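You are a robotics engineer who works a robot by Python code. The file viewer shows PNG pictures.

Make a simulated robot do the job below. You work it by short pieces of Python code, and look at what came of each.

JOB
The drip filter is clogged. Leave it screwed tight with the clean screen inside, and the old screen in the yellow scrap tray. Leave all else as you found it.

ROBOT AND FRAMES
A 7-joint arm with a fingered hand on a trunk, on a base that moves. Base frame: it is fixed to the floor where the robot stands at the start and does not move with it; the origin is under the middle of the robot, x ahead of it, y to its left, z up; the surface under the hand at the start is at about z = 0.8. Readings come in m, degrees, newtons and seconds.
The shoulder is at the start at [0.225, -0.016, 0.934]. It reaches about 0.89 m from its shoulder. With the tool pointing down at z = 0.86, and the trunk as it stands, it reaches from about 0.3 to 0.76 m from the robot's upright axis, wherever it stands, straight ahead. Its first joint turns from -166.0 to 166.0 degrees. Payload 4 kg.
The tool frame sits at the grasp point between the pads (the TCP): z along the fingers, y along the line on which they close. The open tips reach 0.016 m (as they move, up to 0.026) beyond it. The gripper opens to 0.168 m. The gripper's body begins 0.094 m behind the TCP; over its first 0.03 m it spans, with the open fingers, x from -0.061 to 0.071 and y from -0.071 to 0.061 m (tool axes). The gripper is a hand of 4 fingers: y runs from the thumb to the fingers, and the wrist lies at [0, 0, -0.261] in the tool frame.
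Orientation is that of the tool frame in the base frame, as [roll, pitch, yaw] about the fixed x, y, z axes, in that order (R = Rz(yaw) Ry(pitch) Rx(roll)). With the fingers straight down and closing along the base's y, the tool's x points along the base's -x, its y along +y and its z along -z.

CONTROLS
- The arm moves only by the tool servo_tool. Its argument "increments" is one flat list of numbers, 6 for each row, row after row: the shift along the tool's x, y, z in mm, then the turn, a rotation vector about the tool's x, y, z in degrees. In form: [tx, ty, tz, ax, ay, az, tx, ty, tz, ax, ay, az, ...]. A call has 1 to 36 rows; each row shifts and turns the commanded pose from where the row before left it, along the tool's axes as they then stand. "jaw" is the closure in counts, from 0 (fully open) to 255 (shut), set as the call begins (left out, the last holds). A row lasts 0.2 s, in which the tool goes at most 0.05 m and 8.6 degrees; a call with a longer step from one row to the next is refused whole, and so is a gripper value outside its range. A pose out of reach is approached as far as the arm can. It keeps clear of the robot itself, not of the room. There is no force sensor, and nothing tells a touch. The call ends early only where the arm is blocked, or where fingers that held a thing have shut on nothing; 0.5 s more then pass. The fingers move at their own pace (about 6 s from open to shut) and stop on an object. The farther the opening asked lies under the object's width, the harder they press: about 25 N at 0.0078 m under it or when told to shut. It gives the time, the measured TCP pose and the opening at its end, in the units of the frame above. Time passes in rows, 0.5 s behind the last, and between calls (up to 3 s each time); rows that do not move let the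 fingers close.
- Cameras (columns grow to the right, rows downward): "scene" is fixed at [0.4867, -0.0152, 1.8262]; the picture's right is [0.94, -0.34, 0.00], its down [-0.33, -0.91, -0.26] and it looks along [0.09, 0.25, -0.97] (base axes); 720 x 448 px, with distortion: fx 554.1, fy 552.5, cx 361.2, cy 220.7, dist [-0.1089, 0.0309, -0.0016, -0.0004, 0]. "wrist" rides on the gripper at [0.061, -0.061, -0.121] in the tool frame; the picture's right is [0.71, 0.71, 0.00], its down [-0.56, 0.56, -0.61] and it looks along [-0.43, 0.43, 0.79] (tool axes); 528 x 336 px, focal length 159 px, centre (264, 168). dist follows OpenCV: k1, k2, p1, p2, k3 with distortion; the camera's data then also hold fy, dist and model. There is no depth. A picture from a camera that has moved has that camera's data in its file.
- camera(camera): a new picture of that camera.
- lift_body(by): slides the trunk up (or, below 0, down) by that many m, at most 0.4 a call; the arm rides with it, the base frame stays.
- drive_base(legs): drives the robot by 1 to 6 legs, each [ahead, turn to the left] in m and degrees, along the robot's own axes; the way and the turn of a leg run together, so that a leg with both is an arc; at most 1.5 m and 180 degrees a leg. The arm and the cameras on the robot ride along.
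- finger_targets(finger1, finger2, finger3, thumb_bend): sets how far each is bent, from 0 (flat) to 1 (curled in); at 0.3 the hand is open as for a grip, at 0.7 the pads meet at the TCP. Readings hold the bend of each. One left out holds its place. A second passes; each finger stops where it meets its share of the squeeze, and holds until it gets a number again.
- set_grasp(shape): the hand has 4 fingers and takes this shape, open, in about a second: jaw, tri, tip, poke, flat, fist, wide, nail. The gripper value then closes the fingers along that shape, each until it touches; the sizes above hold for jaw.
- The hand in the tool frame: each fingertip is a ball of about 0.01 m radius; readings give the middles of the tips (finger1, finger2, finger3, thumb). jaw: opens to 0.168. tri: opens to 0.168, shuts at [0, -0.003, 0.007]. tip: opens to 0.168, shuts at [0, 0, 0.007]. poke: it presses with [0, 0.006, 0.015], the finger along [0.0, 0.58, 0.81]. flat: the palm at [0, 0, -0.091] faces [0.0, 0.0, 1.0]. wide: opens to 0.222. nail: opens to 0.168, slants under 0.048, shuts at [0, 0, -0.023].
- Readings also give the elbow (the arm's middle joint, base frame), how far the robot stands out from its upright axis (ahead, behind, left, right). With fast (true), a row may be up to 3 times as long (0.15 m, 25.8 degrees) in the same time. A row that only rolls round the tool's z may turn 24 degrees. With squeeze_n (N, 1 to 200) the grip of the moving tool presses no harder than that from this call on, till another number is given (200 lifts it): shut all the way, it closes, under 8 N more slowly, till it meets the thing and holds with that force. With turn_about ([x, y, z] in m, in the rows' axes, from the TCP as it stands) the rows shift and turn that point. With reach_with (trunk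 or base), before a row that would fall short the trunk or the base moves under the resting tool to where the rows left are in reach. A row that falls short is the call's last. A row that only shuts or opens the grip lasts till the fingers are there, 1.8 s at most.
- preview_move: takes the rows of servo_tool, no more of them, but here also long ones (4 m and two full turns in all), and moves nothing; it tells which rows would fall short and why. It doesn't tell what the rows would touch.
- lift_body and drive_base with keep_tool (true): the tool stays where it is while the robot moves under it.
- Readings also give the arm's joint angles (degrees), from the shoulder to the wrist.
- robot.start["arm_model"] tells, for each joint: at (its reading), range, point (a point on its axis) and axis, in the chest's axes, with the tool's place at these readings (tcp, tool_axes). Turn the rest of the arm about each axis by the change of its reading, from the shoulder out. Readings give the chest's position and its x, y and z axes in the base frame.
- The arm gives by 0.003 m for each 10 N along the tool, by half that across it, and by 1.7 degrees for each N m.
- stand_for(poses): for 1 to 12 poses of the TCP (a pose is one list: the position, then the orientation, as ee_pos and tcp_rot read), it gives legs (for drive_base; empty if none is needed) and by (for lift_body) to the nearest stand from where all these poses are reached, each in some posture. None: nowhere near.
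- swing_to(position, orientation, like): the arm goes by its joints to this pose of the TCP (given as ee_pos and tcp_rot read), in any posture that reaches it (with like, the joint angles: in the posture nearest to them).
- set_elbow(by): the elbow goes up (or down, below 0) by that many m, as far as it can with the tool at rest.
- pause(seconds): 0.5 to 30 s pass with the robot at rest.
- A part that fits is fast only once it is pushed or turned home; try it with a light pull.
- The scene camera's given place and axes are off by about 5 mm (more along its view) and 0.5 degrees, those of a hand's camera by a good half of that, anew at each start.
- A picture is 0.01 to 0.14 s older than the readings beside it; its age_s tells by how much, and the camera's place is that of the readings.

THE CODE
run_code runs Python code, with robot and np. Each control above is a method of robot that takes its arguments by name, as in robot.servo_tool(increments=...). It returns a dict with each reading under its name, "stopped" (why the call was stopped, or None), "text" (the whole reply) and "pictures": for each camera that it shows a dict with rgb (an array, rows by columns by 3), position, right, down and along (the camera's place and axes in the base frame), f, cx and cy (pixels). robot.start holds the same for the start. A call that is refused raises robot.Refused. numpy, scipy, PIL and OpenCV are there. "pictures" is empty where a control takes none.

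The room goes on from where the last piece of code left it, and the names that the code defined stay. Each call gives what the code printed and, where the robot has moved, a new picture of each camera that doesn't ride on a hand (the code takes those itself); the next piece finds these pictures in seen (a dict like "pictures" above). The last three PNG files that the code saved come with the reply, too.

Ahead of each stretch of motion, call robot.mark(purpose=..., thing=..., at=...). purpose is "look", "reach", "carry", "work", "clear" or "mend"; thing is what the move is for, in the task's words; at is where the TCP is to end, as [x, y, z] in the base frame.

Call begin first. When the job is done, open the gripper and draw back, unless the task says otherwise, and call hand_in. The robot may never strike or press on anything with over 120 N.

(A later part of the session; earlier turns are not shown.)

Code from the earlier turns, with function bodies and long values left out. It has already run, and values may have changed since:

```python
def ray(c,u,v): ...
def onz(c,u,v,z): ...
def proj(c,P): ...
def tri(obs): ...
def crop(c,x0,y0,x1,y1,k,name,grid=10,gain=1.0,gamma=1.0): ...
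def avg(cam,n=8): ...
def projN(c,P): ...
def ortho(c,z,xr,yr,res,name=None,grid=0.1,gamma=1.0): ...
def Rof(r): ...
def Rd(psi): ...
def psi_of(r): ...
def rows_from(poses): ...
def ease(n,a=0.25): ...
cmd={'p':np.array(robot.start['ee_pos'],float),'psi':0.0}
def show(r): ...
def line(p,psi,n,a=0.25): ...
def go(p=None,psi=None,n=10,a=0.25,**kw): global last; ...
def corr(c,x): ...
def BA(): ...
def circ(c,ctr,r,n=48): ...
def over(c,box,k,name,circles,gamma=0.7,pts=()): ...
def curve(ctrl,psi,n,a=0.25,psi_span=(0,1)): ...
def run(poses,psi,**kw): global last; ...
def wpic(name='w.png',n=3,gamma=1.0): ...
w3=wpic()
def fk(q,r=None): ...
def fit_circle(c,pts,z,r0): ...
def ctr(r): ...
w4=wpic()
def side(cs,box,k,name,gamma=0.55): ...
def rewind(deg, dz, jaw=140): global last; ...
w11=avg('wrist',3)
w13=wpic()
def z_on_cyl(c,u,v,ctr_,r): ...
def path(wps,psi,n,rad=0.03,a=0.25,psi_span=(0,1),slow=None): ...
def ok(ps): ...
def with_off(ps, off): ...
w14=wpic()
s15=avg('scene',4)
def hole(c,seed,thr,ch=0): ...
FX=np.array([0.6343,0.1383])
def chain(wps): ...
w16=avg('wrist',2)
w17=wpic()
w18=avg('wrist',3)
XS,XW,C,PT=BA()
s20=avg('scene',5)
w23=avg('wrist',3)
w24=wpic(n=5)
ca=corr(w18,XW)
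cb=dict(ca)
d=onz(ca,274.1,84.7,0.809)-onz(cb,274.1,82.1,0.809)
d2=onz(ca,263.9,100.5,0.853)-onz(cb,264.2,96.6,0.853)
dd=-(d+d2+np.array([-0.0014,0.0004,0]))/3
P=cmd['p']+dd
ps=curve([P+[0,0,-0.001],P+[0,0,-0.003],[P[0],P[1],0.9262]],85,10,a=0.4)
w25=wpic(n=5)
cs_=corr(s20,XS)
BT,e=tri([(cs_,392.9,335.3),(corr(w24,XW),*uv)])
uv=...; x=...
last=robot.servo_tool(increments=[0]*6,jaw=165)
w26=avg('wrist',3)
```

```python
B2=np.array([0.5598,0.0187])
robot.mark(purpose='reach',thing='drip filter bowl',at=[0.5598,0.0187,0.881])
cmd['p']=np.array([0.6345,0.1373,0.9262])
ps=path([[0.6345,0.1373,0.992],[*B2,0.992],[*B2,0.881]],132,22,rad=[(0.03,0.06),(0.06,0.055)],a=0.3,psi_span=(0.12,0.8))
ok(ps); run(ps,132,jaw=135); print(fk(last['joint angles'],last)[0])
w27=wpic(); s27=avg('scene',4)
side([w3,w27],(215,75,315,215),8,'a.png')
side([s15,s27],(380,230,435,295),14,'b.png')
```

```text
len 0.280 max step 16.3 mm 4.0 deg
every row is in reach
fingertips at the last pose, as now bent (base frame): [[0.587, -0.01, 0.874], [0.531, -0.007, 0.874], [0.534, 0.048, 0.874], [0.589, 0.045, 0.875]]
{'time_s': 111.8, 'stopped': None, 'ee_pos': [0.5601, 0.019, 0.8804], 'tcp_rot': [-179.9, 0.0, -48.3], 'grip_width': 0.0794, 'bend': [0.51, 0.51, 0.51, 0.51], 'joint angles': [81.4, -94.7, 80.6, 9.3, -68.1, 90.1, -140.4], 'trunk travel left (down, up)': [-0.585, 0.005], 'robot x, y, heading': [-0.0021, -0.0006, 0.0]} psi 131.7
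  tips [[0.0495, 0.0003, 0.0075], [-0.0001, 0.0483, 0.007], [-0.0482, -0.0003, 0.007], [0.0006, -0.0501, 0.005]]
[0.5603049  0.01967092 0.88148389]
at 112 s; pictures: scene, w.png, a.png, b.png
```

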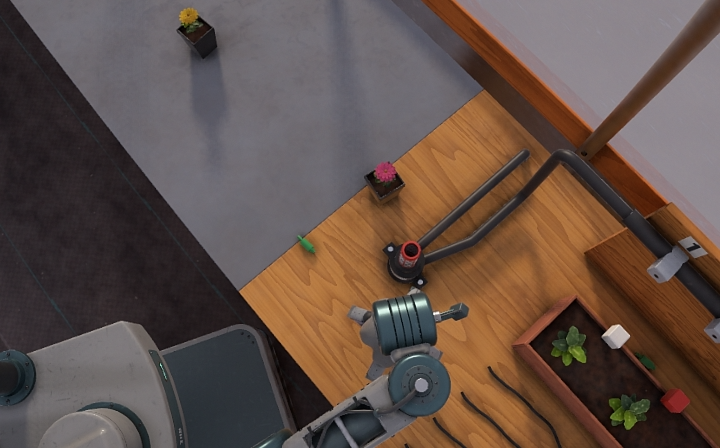

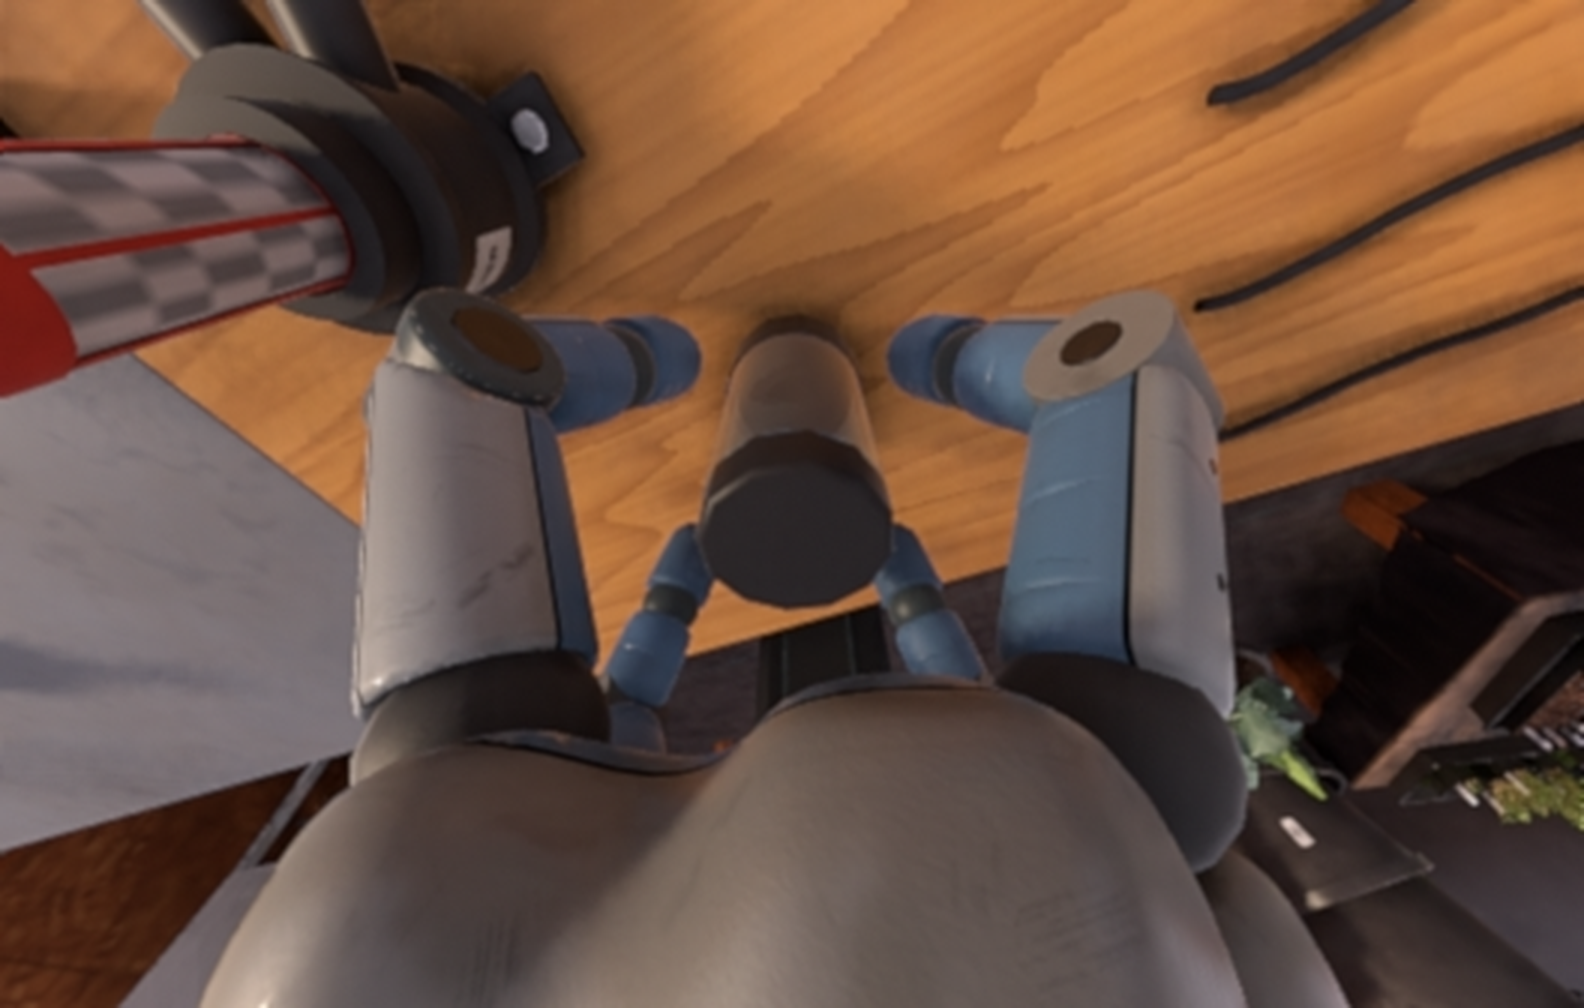

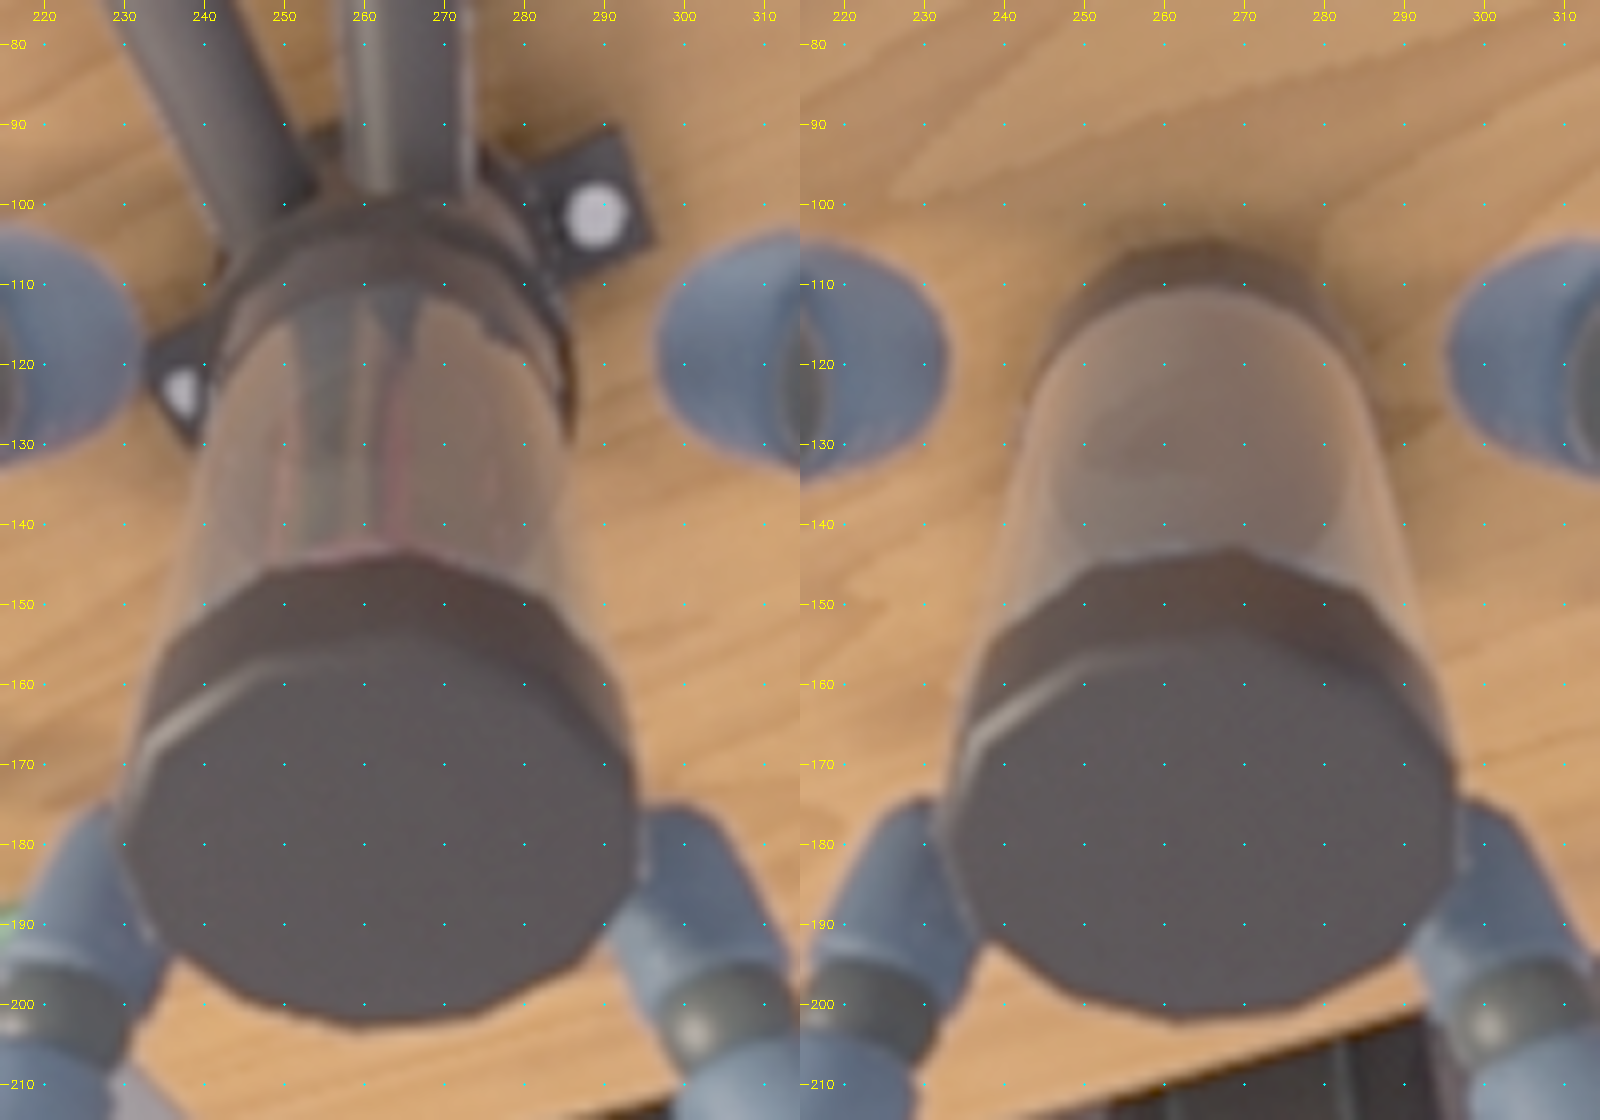

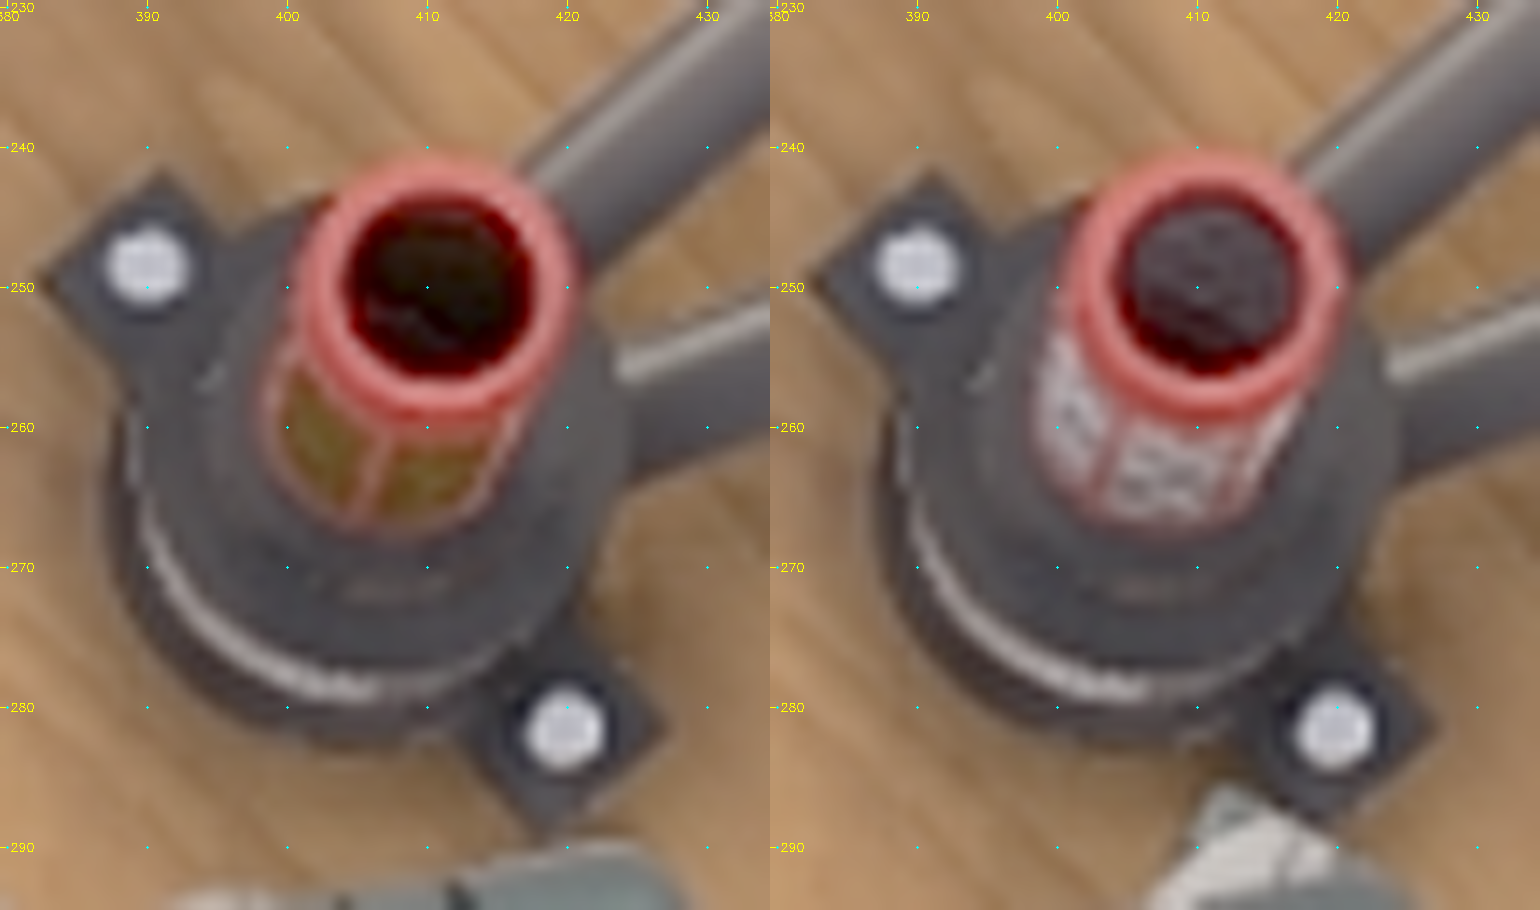

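```python
last=robot.servo_tool(increments=[0]*6,jaw=255); show(last); ctr(last)
w28=avg('wrist',4)
side([w4,w14,w28],(225,85,305,215),7,'a.png')
cmd['p']=np.array([0.56,0.019,0.881])
for pe in (160,150):
    ps=path([[0.56,0.019,1.075],[*FX,1.075],[*FX,0.954]],pe,34,rad=[(0.12,0.07),(0.06,0.035)],a=0.35,psi_span=(0.15,0.7))
    print(robot.preview_move(increments=rows_from(ps))['text'])
for p,R in ps: print(round(np.linalg.norm(p[:2]-FX),3),round(p[2]-0.081,3),end=' | ')
```

```text
{'time_s': 113.9, 'stopped': None, 'ee_pos': [0.5602, 0.019, 0.8804], 'tcp_rot': [-179.9, 0.0, -48.3], 'grip_width': 0.0492, 'bend': [0.6, 0.6, 0.59, 0.58], 'joint angles': [81.4, -94.7, 80.6, 9.3, -68.1, 90.0, -140.4], 'trunk travel left (down, up)': [-0.585, 0.005], 'robot x, y, heading': [-0.0021, -0.0006, 0.0]} psi 131.7
  tips [[0.0306, -0.0006, 0.0061], [0.0, 0.0313, 0.0065], [-0.0332, -0.0009, 0.0069], [-0.0003, -0.0317, 0.0049]]
  held centre (tool) mm [-1.3 -0.2 31.7] base [0.5595 0.0201 0.8743] fk [0.5605 0.0201 0.8814]
len 0.405 max step 16.0 mm 2.0 deg
every row is in reach
fingertips at the last pose, as now bent (base frame): [[0.664, 0.128, 0.948], [0.624, 0.109, 0.947], [0.604, 0.15, 0.948], [0.645, 0.169, 0.949]]
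len 0.405 max step 16.0 mm 1.3 deg
every row is in reach
fingertips at the last pose, as now bent (base frame): [[0.661, 0.123, 0.948], [0.618, 0.111, 0.947], [0.606, 0.155, 0.948], [0.65, 0.166, 0.949]]
0.141 0.8 | 0.141 0.801 | 0.141 0.804 | 0.141 0.809 | 0.141 0.816 | 0.141 0.825 | 0.141 0.836 | 0.141 0.848 | 0.141 0.861 | 0.141 0.876 | 0.14 0.891 | 0.139 0.907 | 0.137 0.922 | 0.133 0.938 | 0.128 0.953 | 0.121 0.967 | 0.111 0.979 | 0.098 0.988 | 0.082 0.993 | 0.066 0.994 | 0.05 0.994 | 0.035 0.992 | 0.019 0.987 | 0.006 0.978 | 0.0 0.964 | 0.0 0.949 | 0.0 0.934 | 0.0 0.921 | 0.0 0.909 | 0.0 0.898 | 0.0 0.889 | 0.0 0.882 | 0.0 0.877 | 0.0 0.874 | 0.0 0.873 |
at 114 s; pictures: scene, a.png
```

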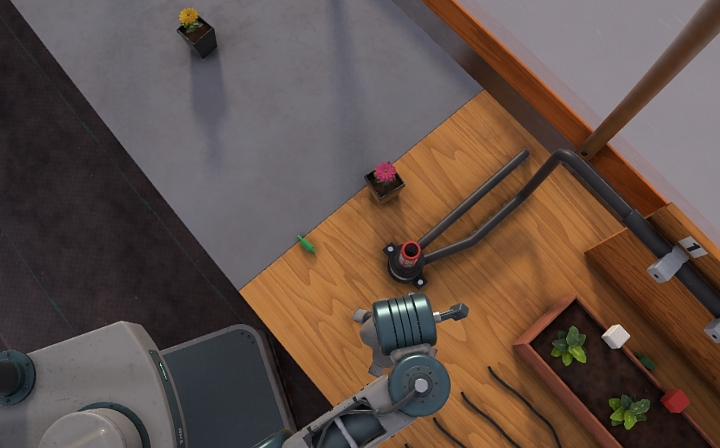

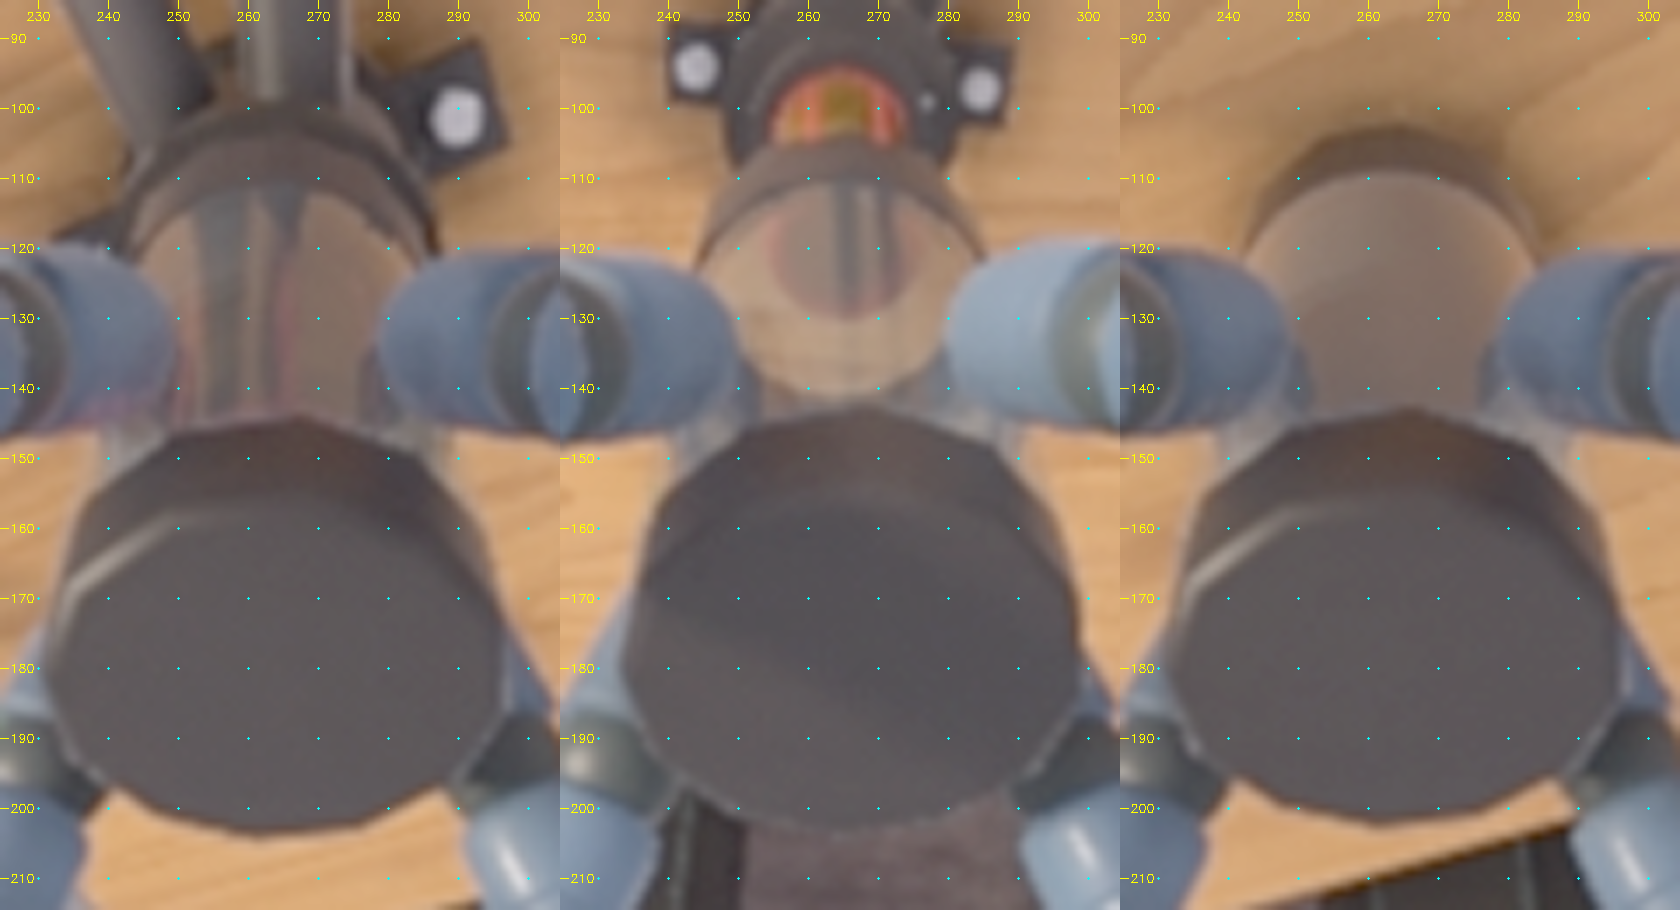

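```python
robot.mark(purpose='carry',thing='drip filter bowl',at=[0.6345,0.138,0.944])
G=np.array([0.6346,0.1379])
ps=path([[0.56,0.019,1.075],[*G,1.075],[*G,0.953]],160,36,rad=[(0.12,0.07),(0.06,0.027)],a=0.38,psi_span=(0.15,0.68))
ok(ps); run(ps,160); ctr(last)
w29=wpic(n=5)
side([w13,w28,w29],(225,85,305,215),7,'a.png')
side([w13,w29],(228,85,302,145),11,'b.png',gamma=0.5)
```

```text
len 0.408 max step 15.7 mm 2.0 deg
every row is in reach
fingertips at the last pose, as now bent (base frame): [[0.664, 0.128, 0.947], [0.624, 0.108, 0.946], [0.604, 0.149, 0.947], [0.646, 0.168, 0.948]]
{'time_s': 121.6, 'stopped': None, 'ee_pos': [0.6348, 0.1371, 0.953], 'tcp_rot': [180.0, -0.2, -20.0], 'grip_width': 0.0492, 'bend': [0.6, 0.6, 0.59, 0.58], 'joint angles': [32.9, -52.2, 65.5, 24.4, -73.2, 90.2, -157.3], 'trunk travel left (down, up)': [-0.585, 0.005], 'robot x, y, heading': [-0.0021, -0.0006, 0.0]} psi 160.0
  tips [[0.0306, -0.0006, 0.0061], [0.0, 0.0309, 0.0064], [-0.0318, 0.0005, 0.0064], [-0.0003, -0.0317, 0.0049]]
  held centre (tool) mm [-0.6 -0.4 31.3] base [0.6344 0.1377 0.947 ] fk [0.6359 0.1369 0.9534]
at 122 s; pictures: scene, w.png, a.png, b.png
```

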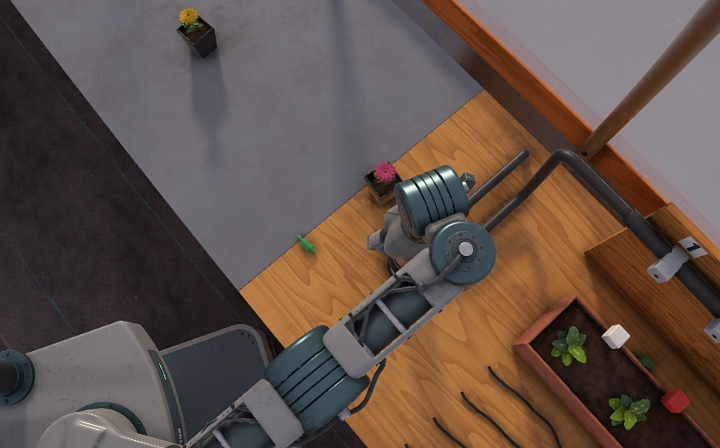

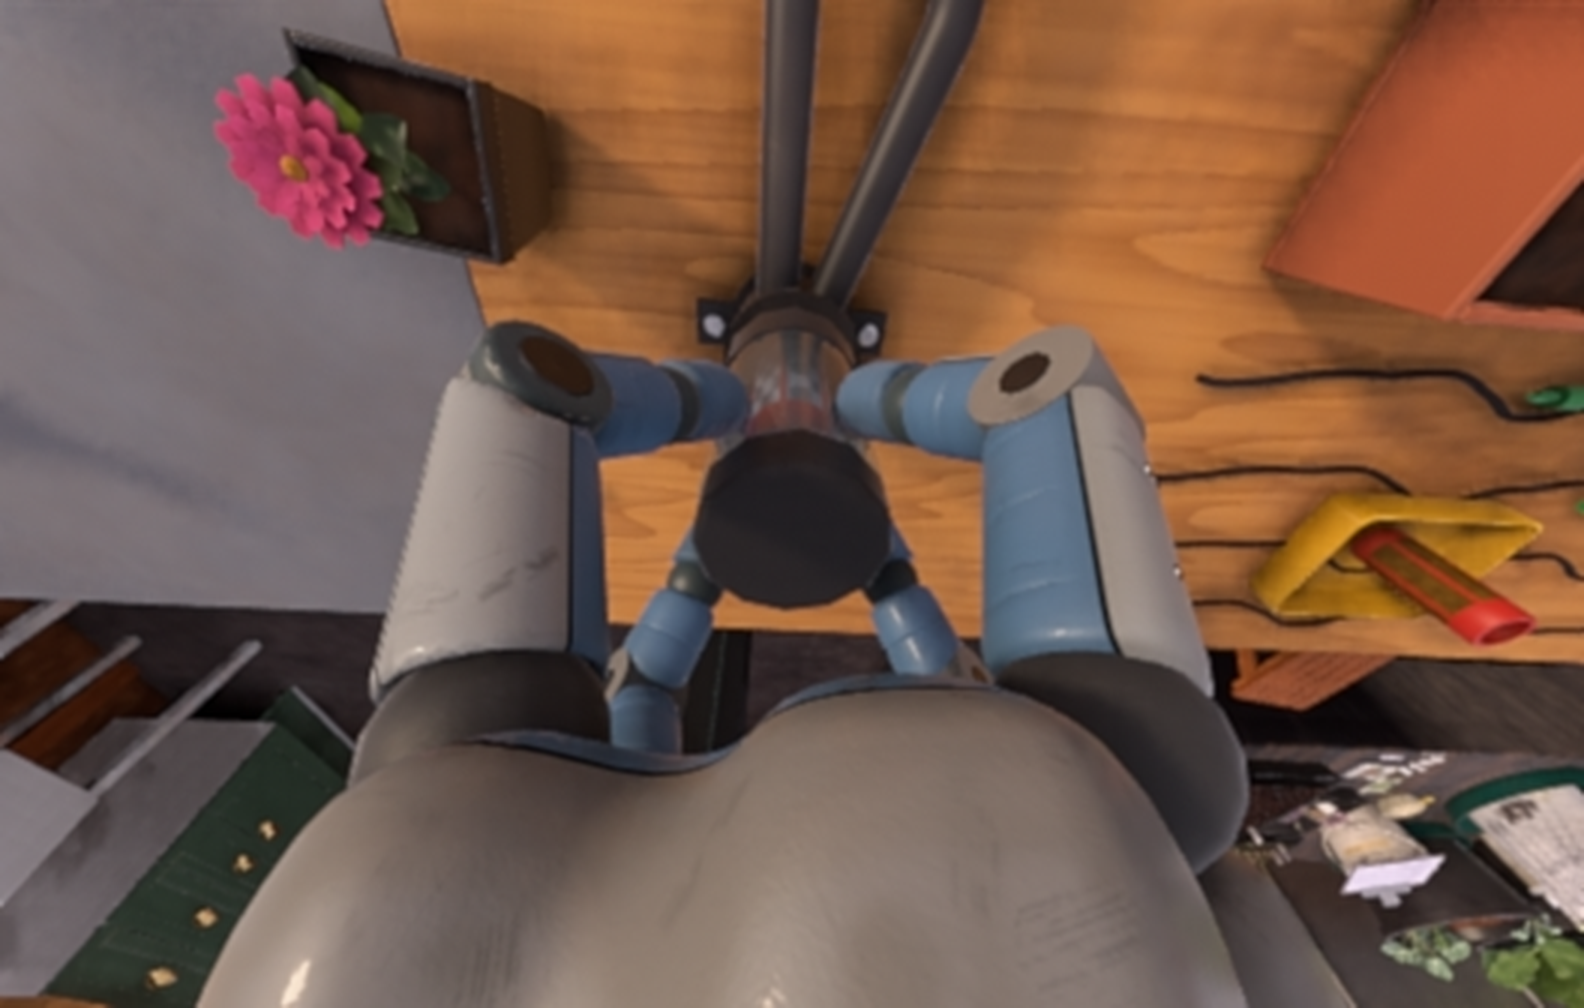

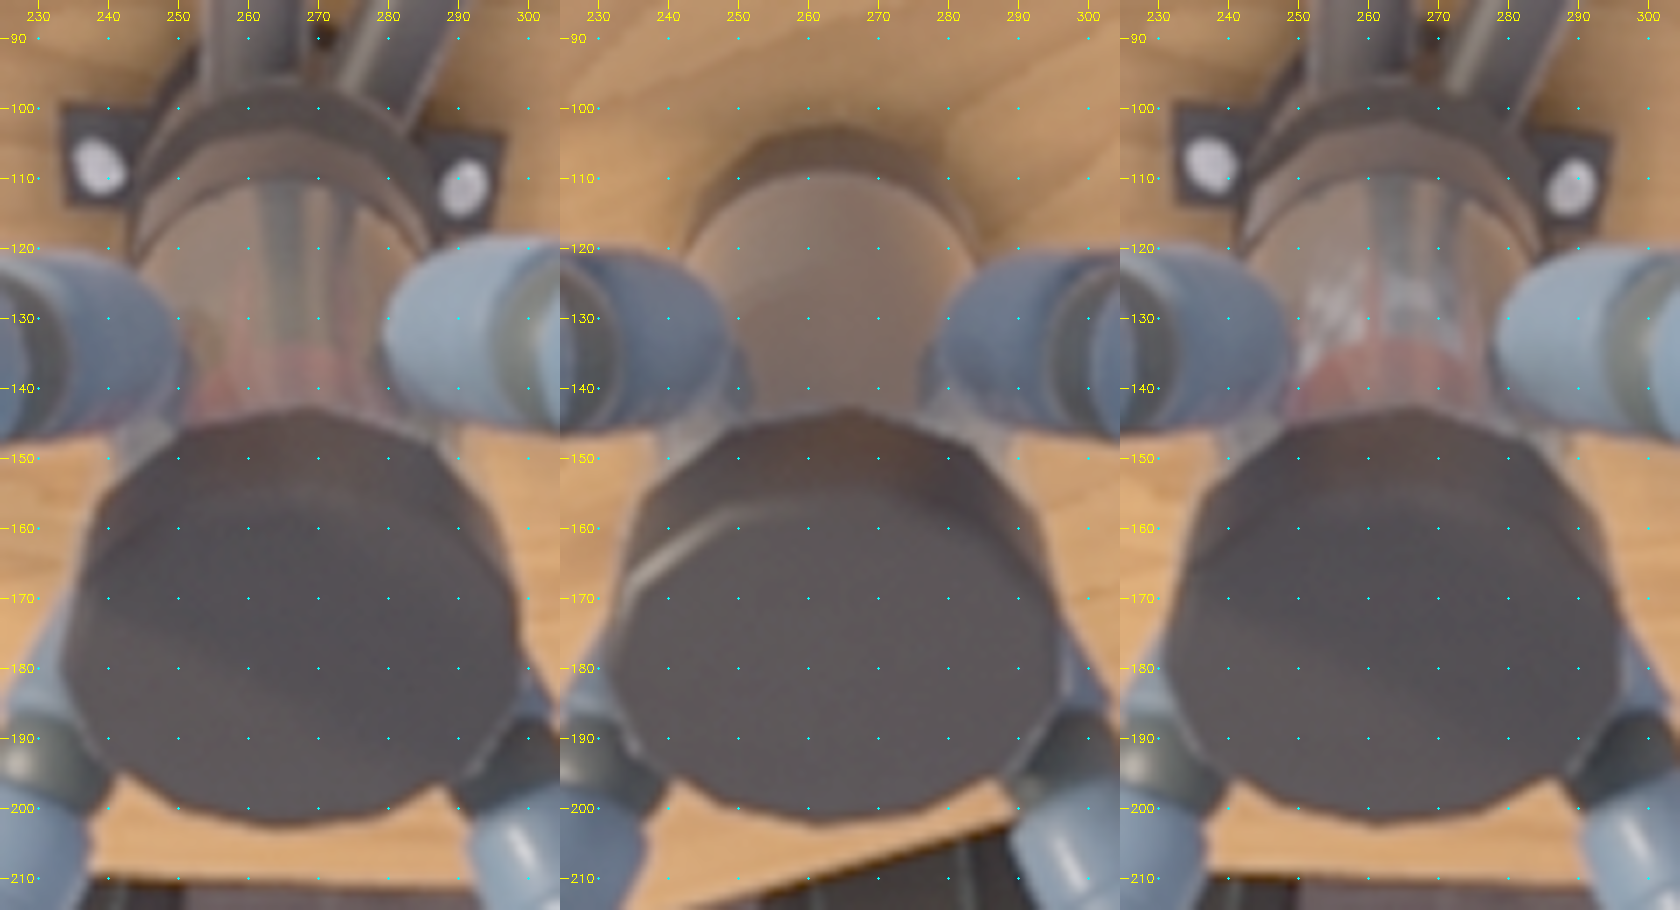

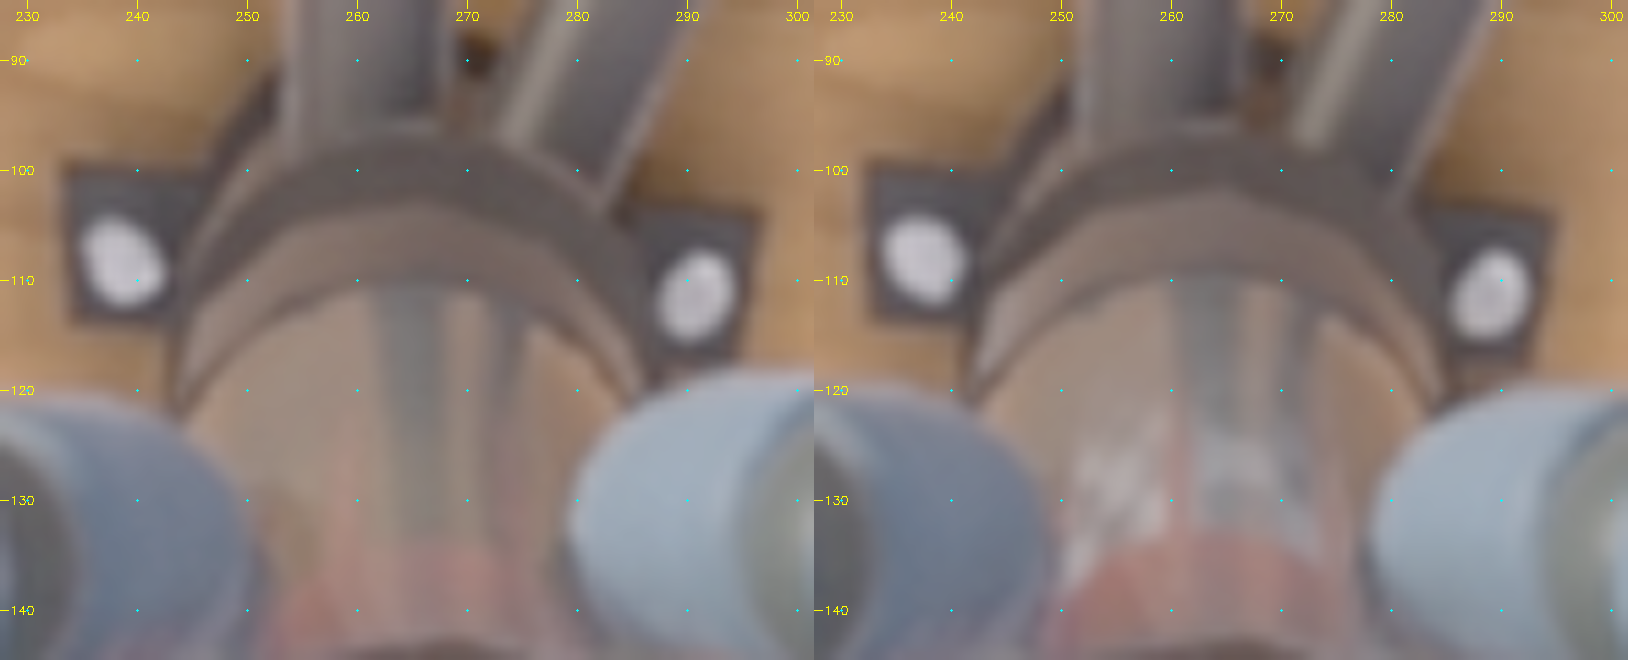

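```python
P=cmd['p']+[-0.0017,-0.0005,0]
ps=curve([P+[0,0,-0.0005],P+[0,0,-0.002],[P[0],P[1],0.9415]],160,8,a=0.4)
run(ps,160); ctr(last)
w30=wpic(n=5)
side([w11,w29,w30],(225,85,305,215),7,'a.png')
side([w11,w30],(228,85,302,145),11,'b.png',gamma=0.5)
```

```text
{'time_s': 123.4, 'stopped': None, 'ee_pos': [0.6347, 0.1369, 0.9444], 'tcp_rot': [180.0, -0.3, -20.1], 'grip_width': 0.0491, 'bend': [0.6, 0.6, 0.59, 0.58], 'joint angles': [34.1, -53.6, 67.6, 22.2, -74.1, 90.3, -156.2], 'trunk travel left (down, up)': [-0.585, 0.005], 'robot x, y, heading': [-0.0021, -0.0006, 0.0]} psi 159.9
  tips [[0.0306, -0.0006, 0.0061], [0.0006, 0.0309, 0.0059], [-0.0318, 0.0005, 0.0064], [-0.0003, -0.0317, 0.0049]]
  held centre (tool) mm [-0.6 -0.4 31.3] base [0.6343 0.1375 0.9386] fk [0.6347 0.1358 0.9448]
at 123 s; pictures: scene, w.png, a.png, b.png
```

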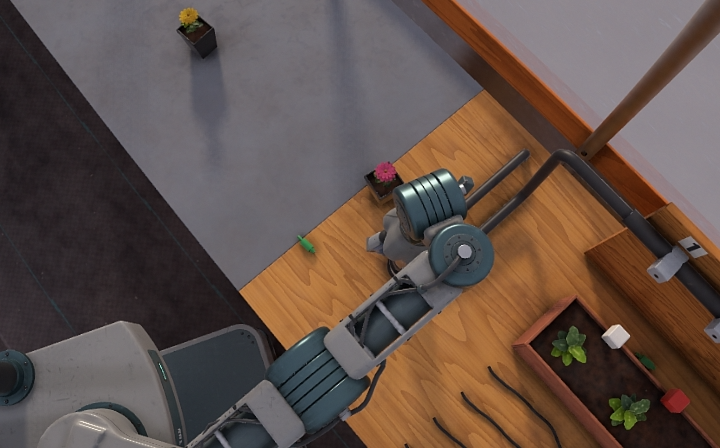

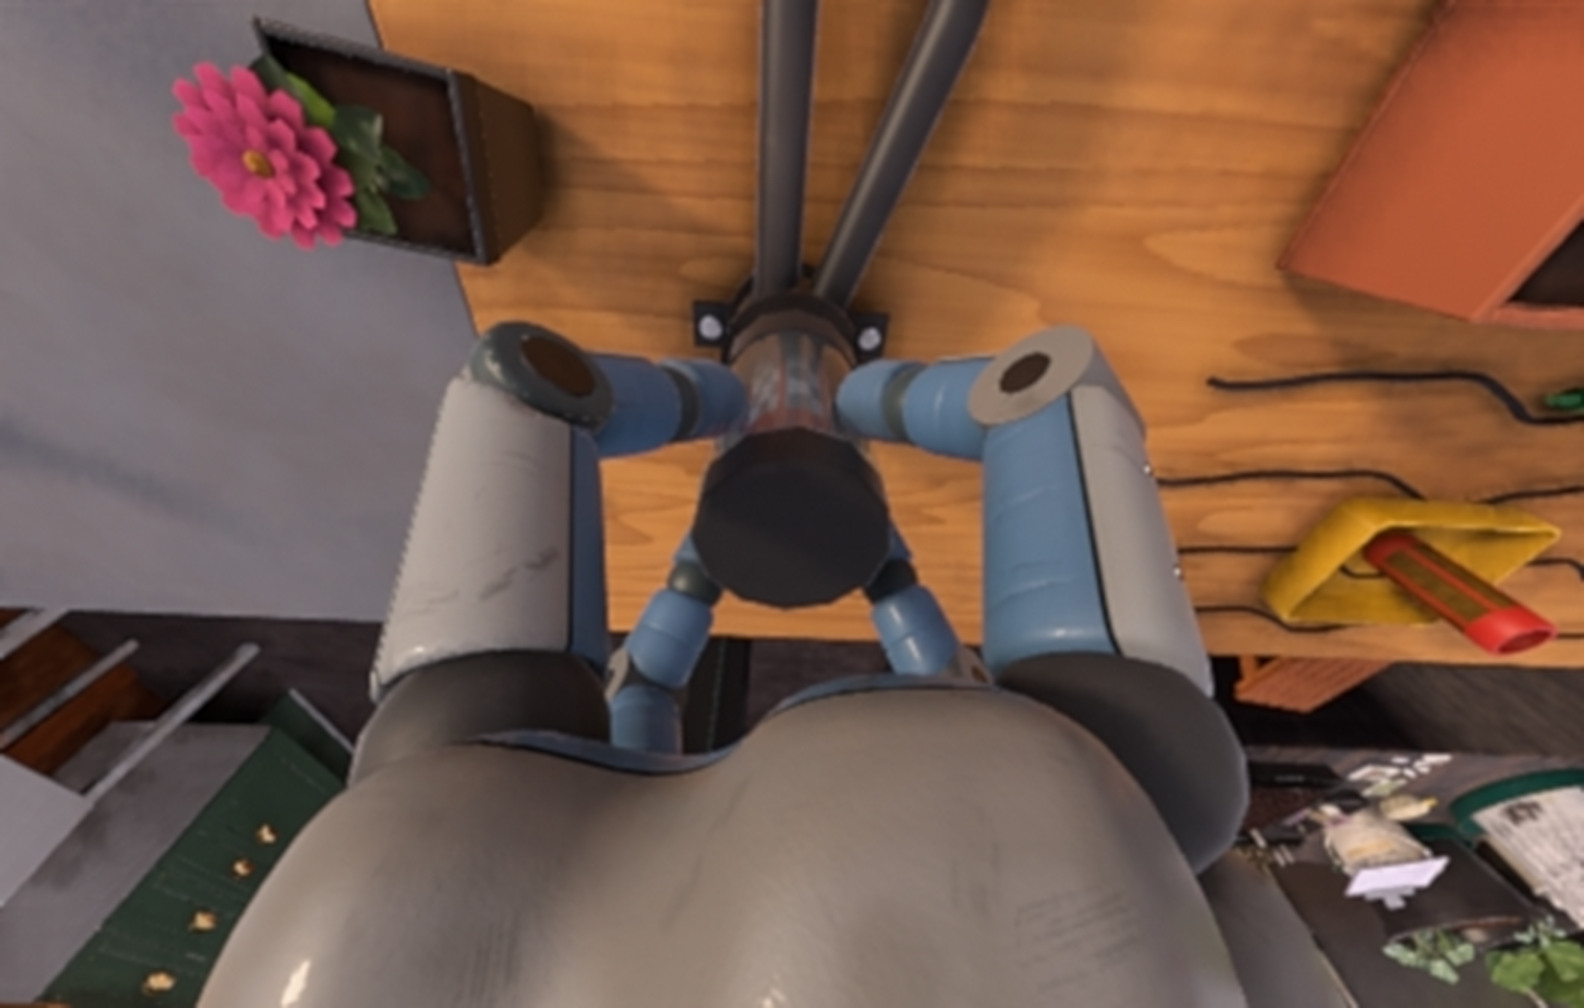

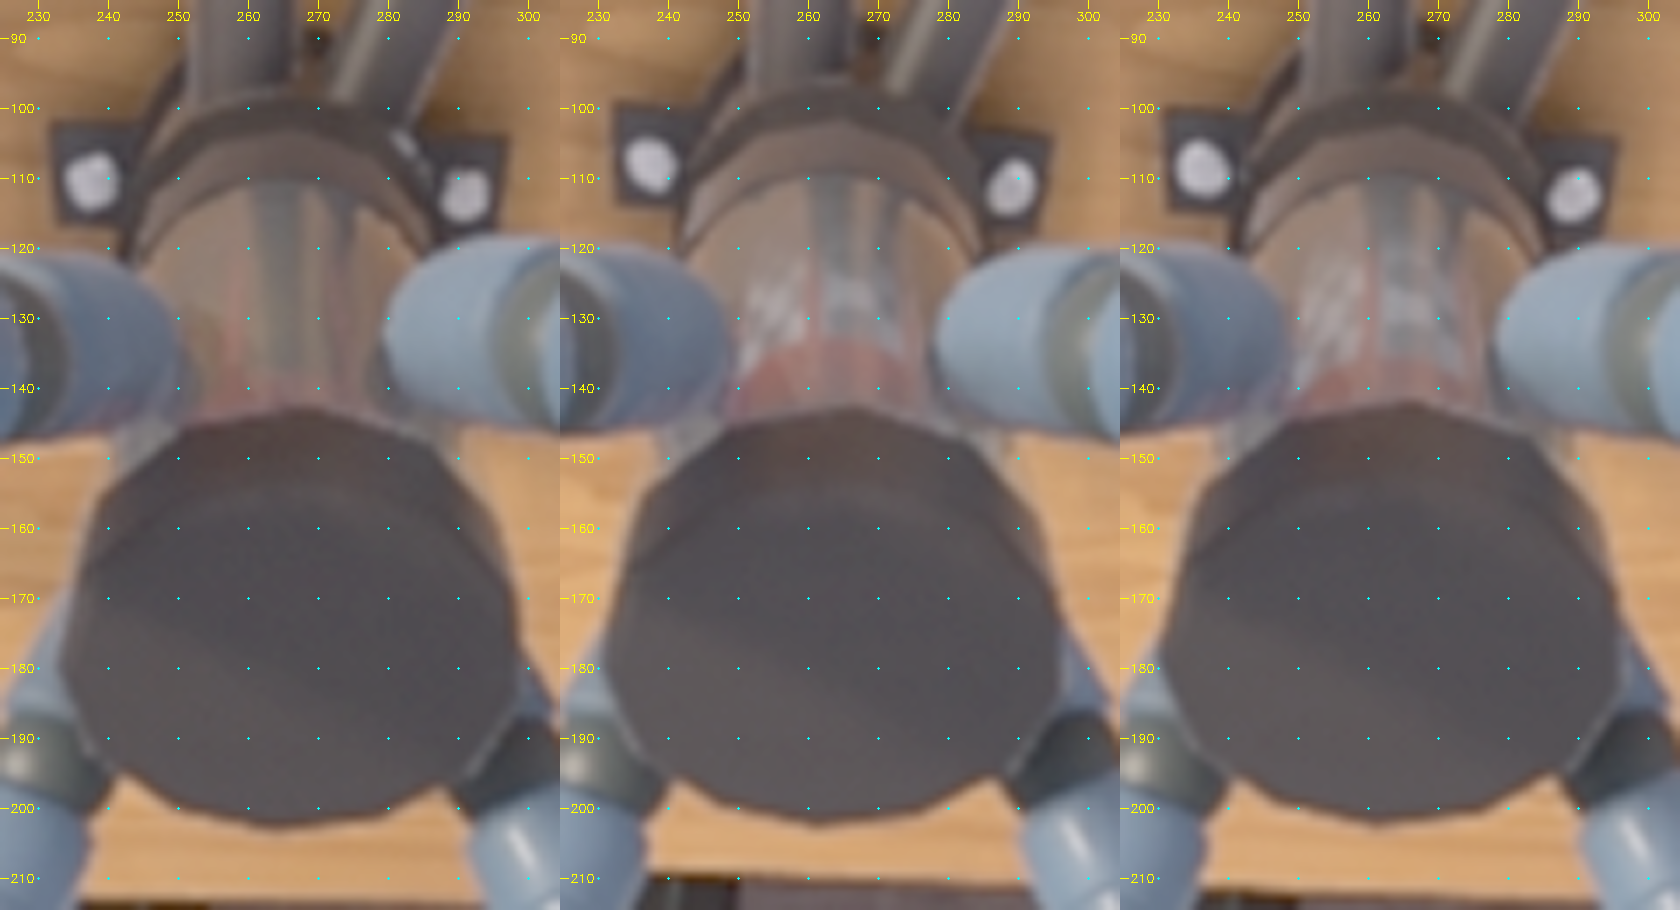

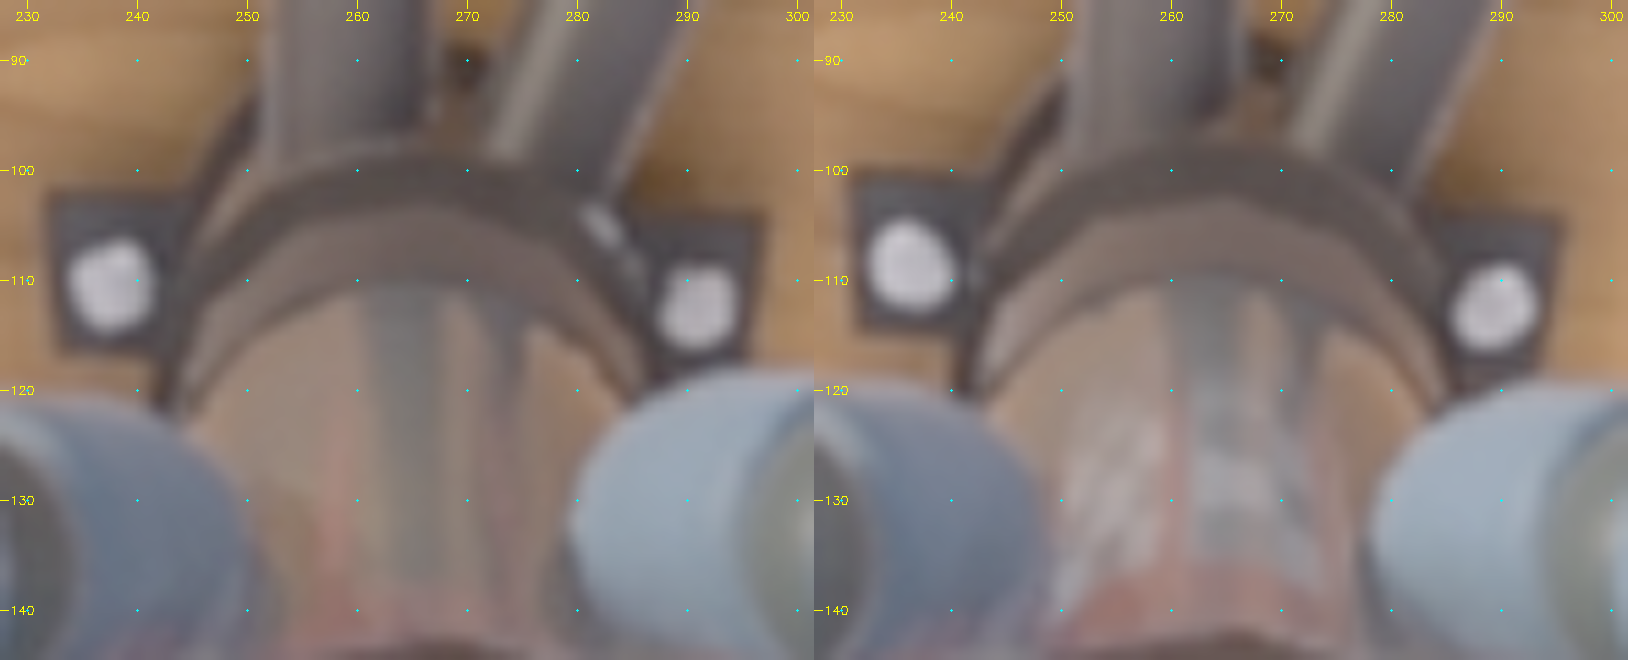

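```python
robot.mark(purpose='work',thing='drip filter bowl (screw tight)',at=[0.6343,0.1383,0.941])
def screw(deg,dz,n,dxy=(0,0),a=0.15):
    global last
    ps=[(cmd['p']+np.array([dxy[0]*min(1,t*5),dxy[1]*min(1,t*5),dz*t]),Rd(cmd['psi']-deg*t)) for t in ease(n,a)]
    ok(ps); return run(ps,cmd['psi']-deg)
try:
    screw(385,-0.0027,36,dxy=(0.0007,0.0015))
except robot.Refused as e:
    print('refused',e)
    screw(192.5,-0.0014,28,dxy=(0.0007,0.0015)); screw(192.5,-0.0013,28)
ctr(last); print(cmd)
w31=wpic(n=4)
side([w4,w30,w31],(225,85,305,215),7,'a.png')
```

```text
every row is in reach
fingertips at the last pose, as now bent (base frame): [[0.656, 0.117, 0.932], [0.612, 0.117, 0.933], [0.611, 0.162, 0.933], [0.656, 0.162, 0.933]]
{'time_s': 131.1, 'stopped': None, 'ee_pos': [0.6321, 0.1371, 0.9416], 'tcp_rot': [179.8, 0.1, -45.0], 'grip_width': 0.0488, 'bend': [0.6, 0.6, 0.59, 0.58], 'joint angles': [50.9, -82.6, 67.9, 22.2, 15.2, 90.1, 151.4], 'trunk travel left (down, up)': [-0.585, 0.005], 'robot x, y, heading': [-0.0021, -0.0006, 0.0]} psi 135.0
  tips [[0.0306, -0.0006, 0.0061], [0.0006, 0.0309, 0.0059], [-0.0318, 0.0005, 0.0064], [-0.0003, -0.0317, 0.0049]]
  held centre (tool) mm [-0.6 -0.4 31.3] base [0.6319 0.1378 0.9358] fk [0.633  0.1382 0.9405]
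{'p': array([0.6336, 0.1389, 0.9388]), 'psi': -225}
at 131 s; pictures: scene, w.png, a.png
```

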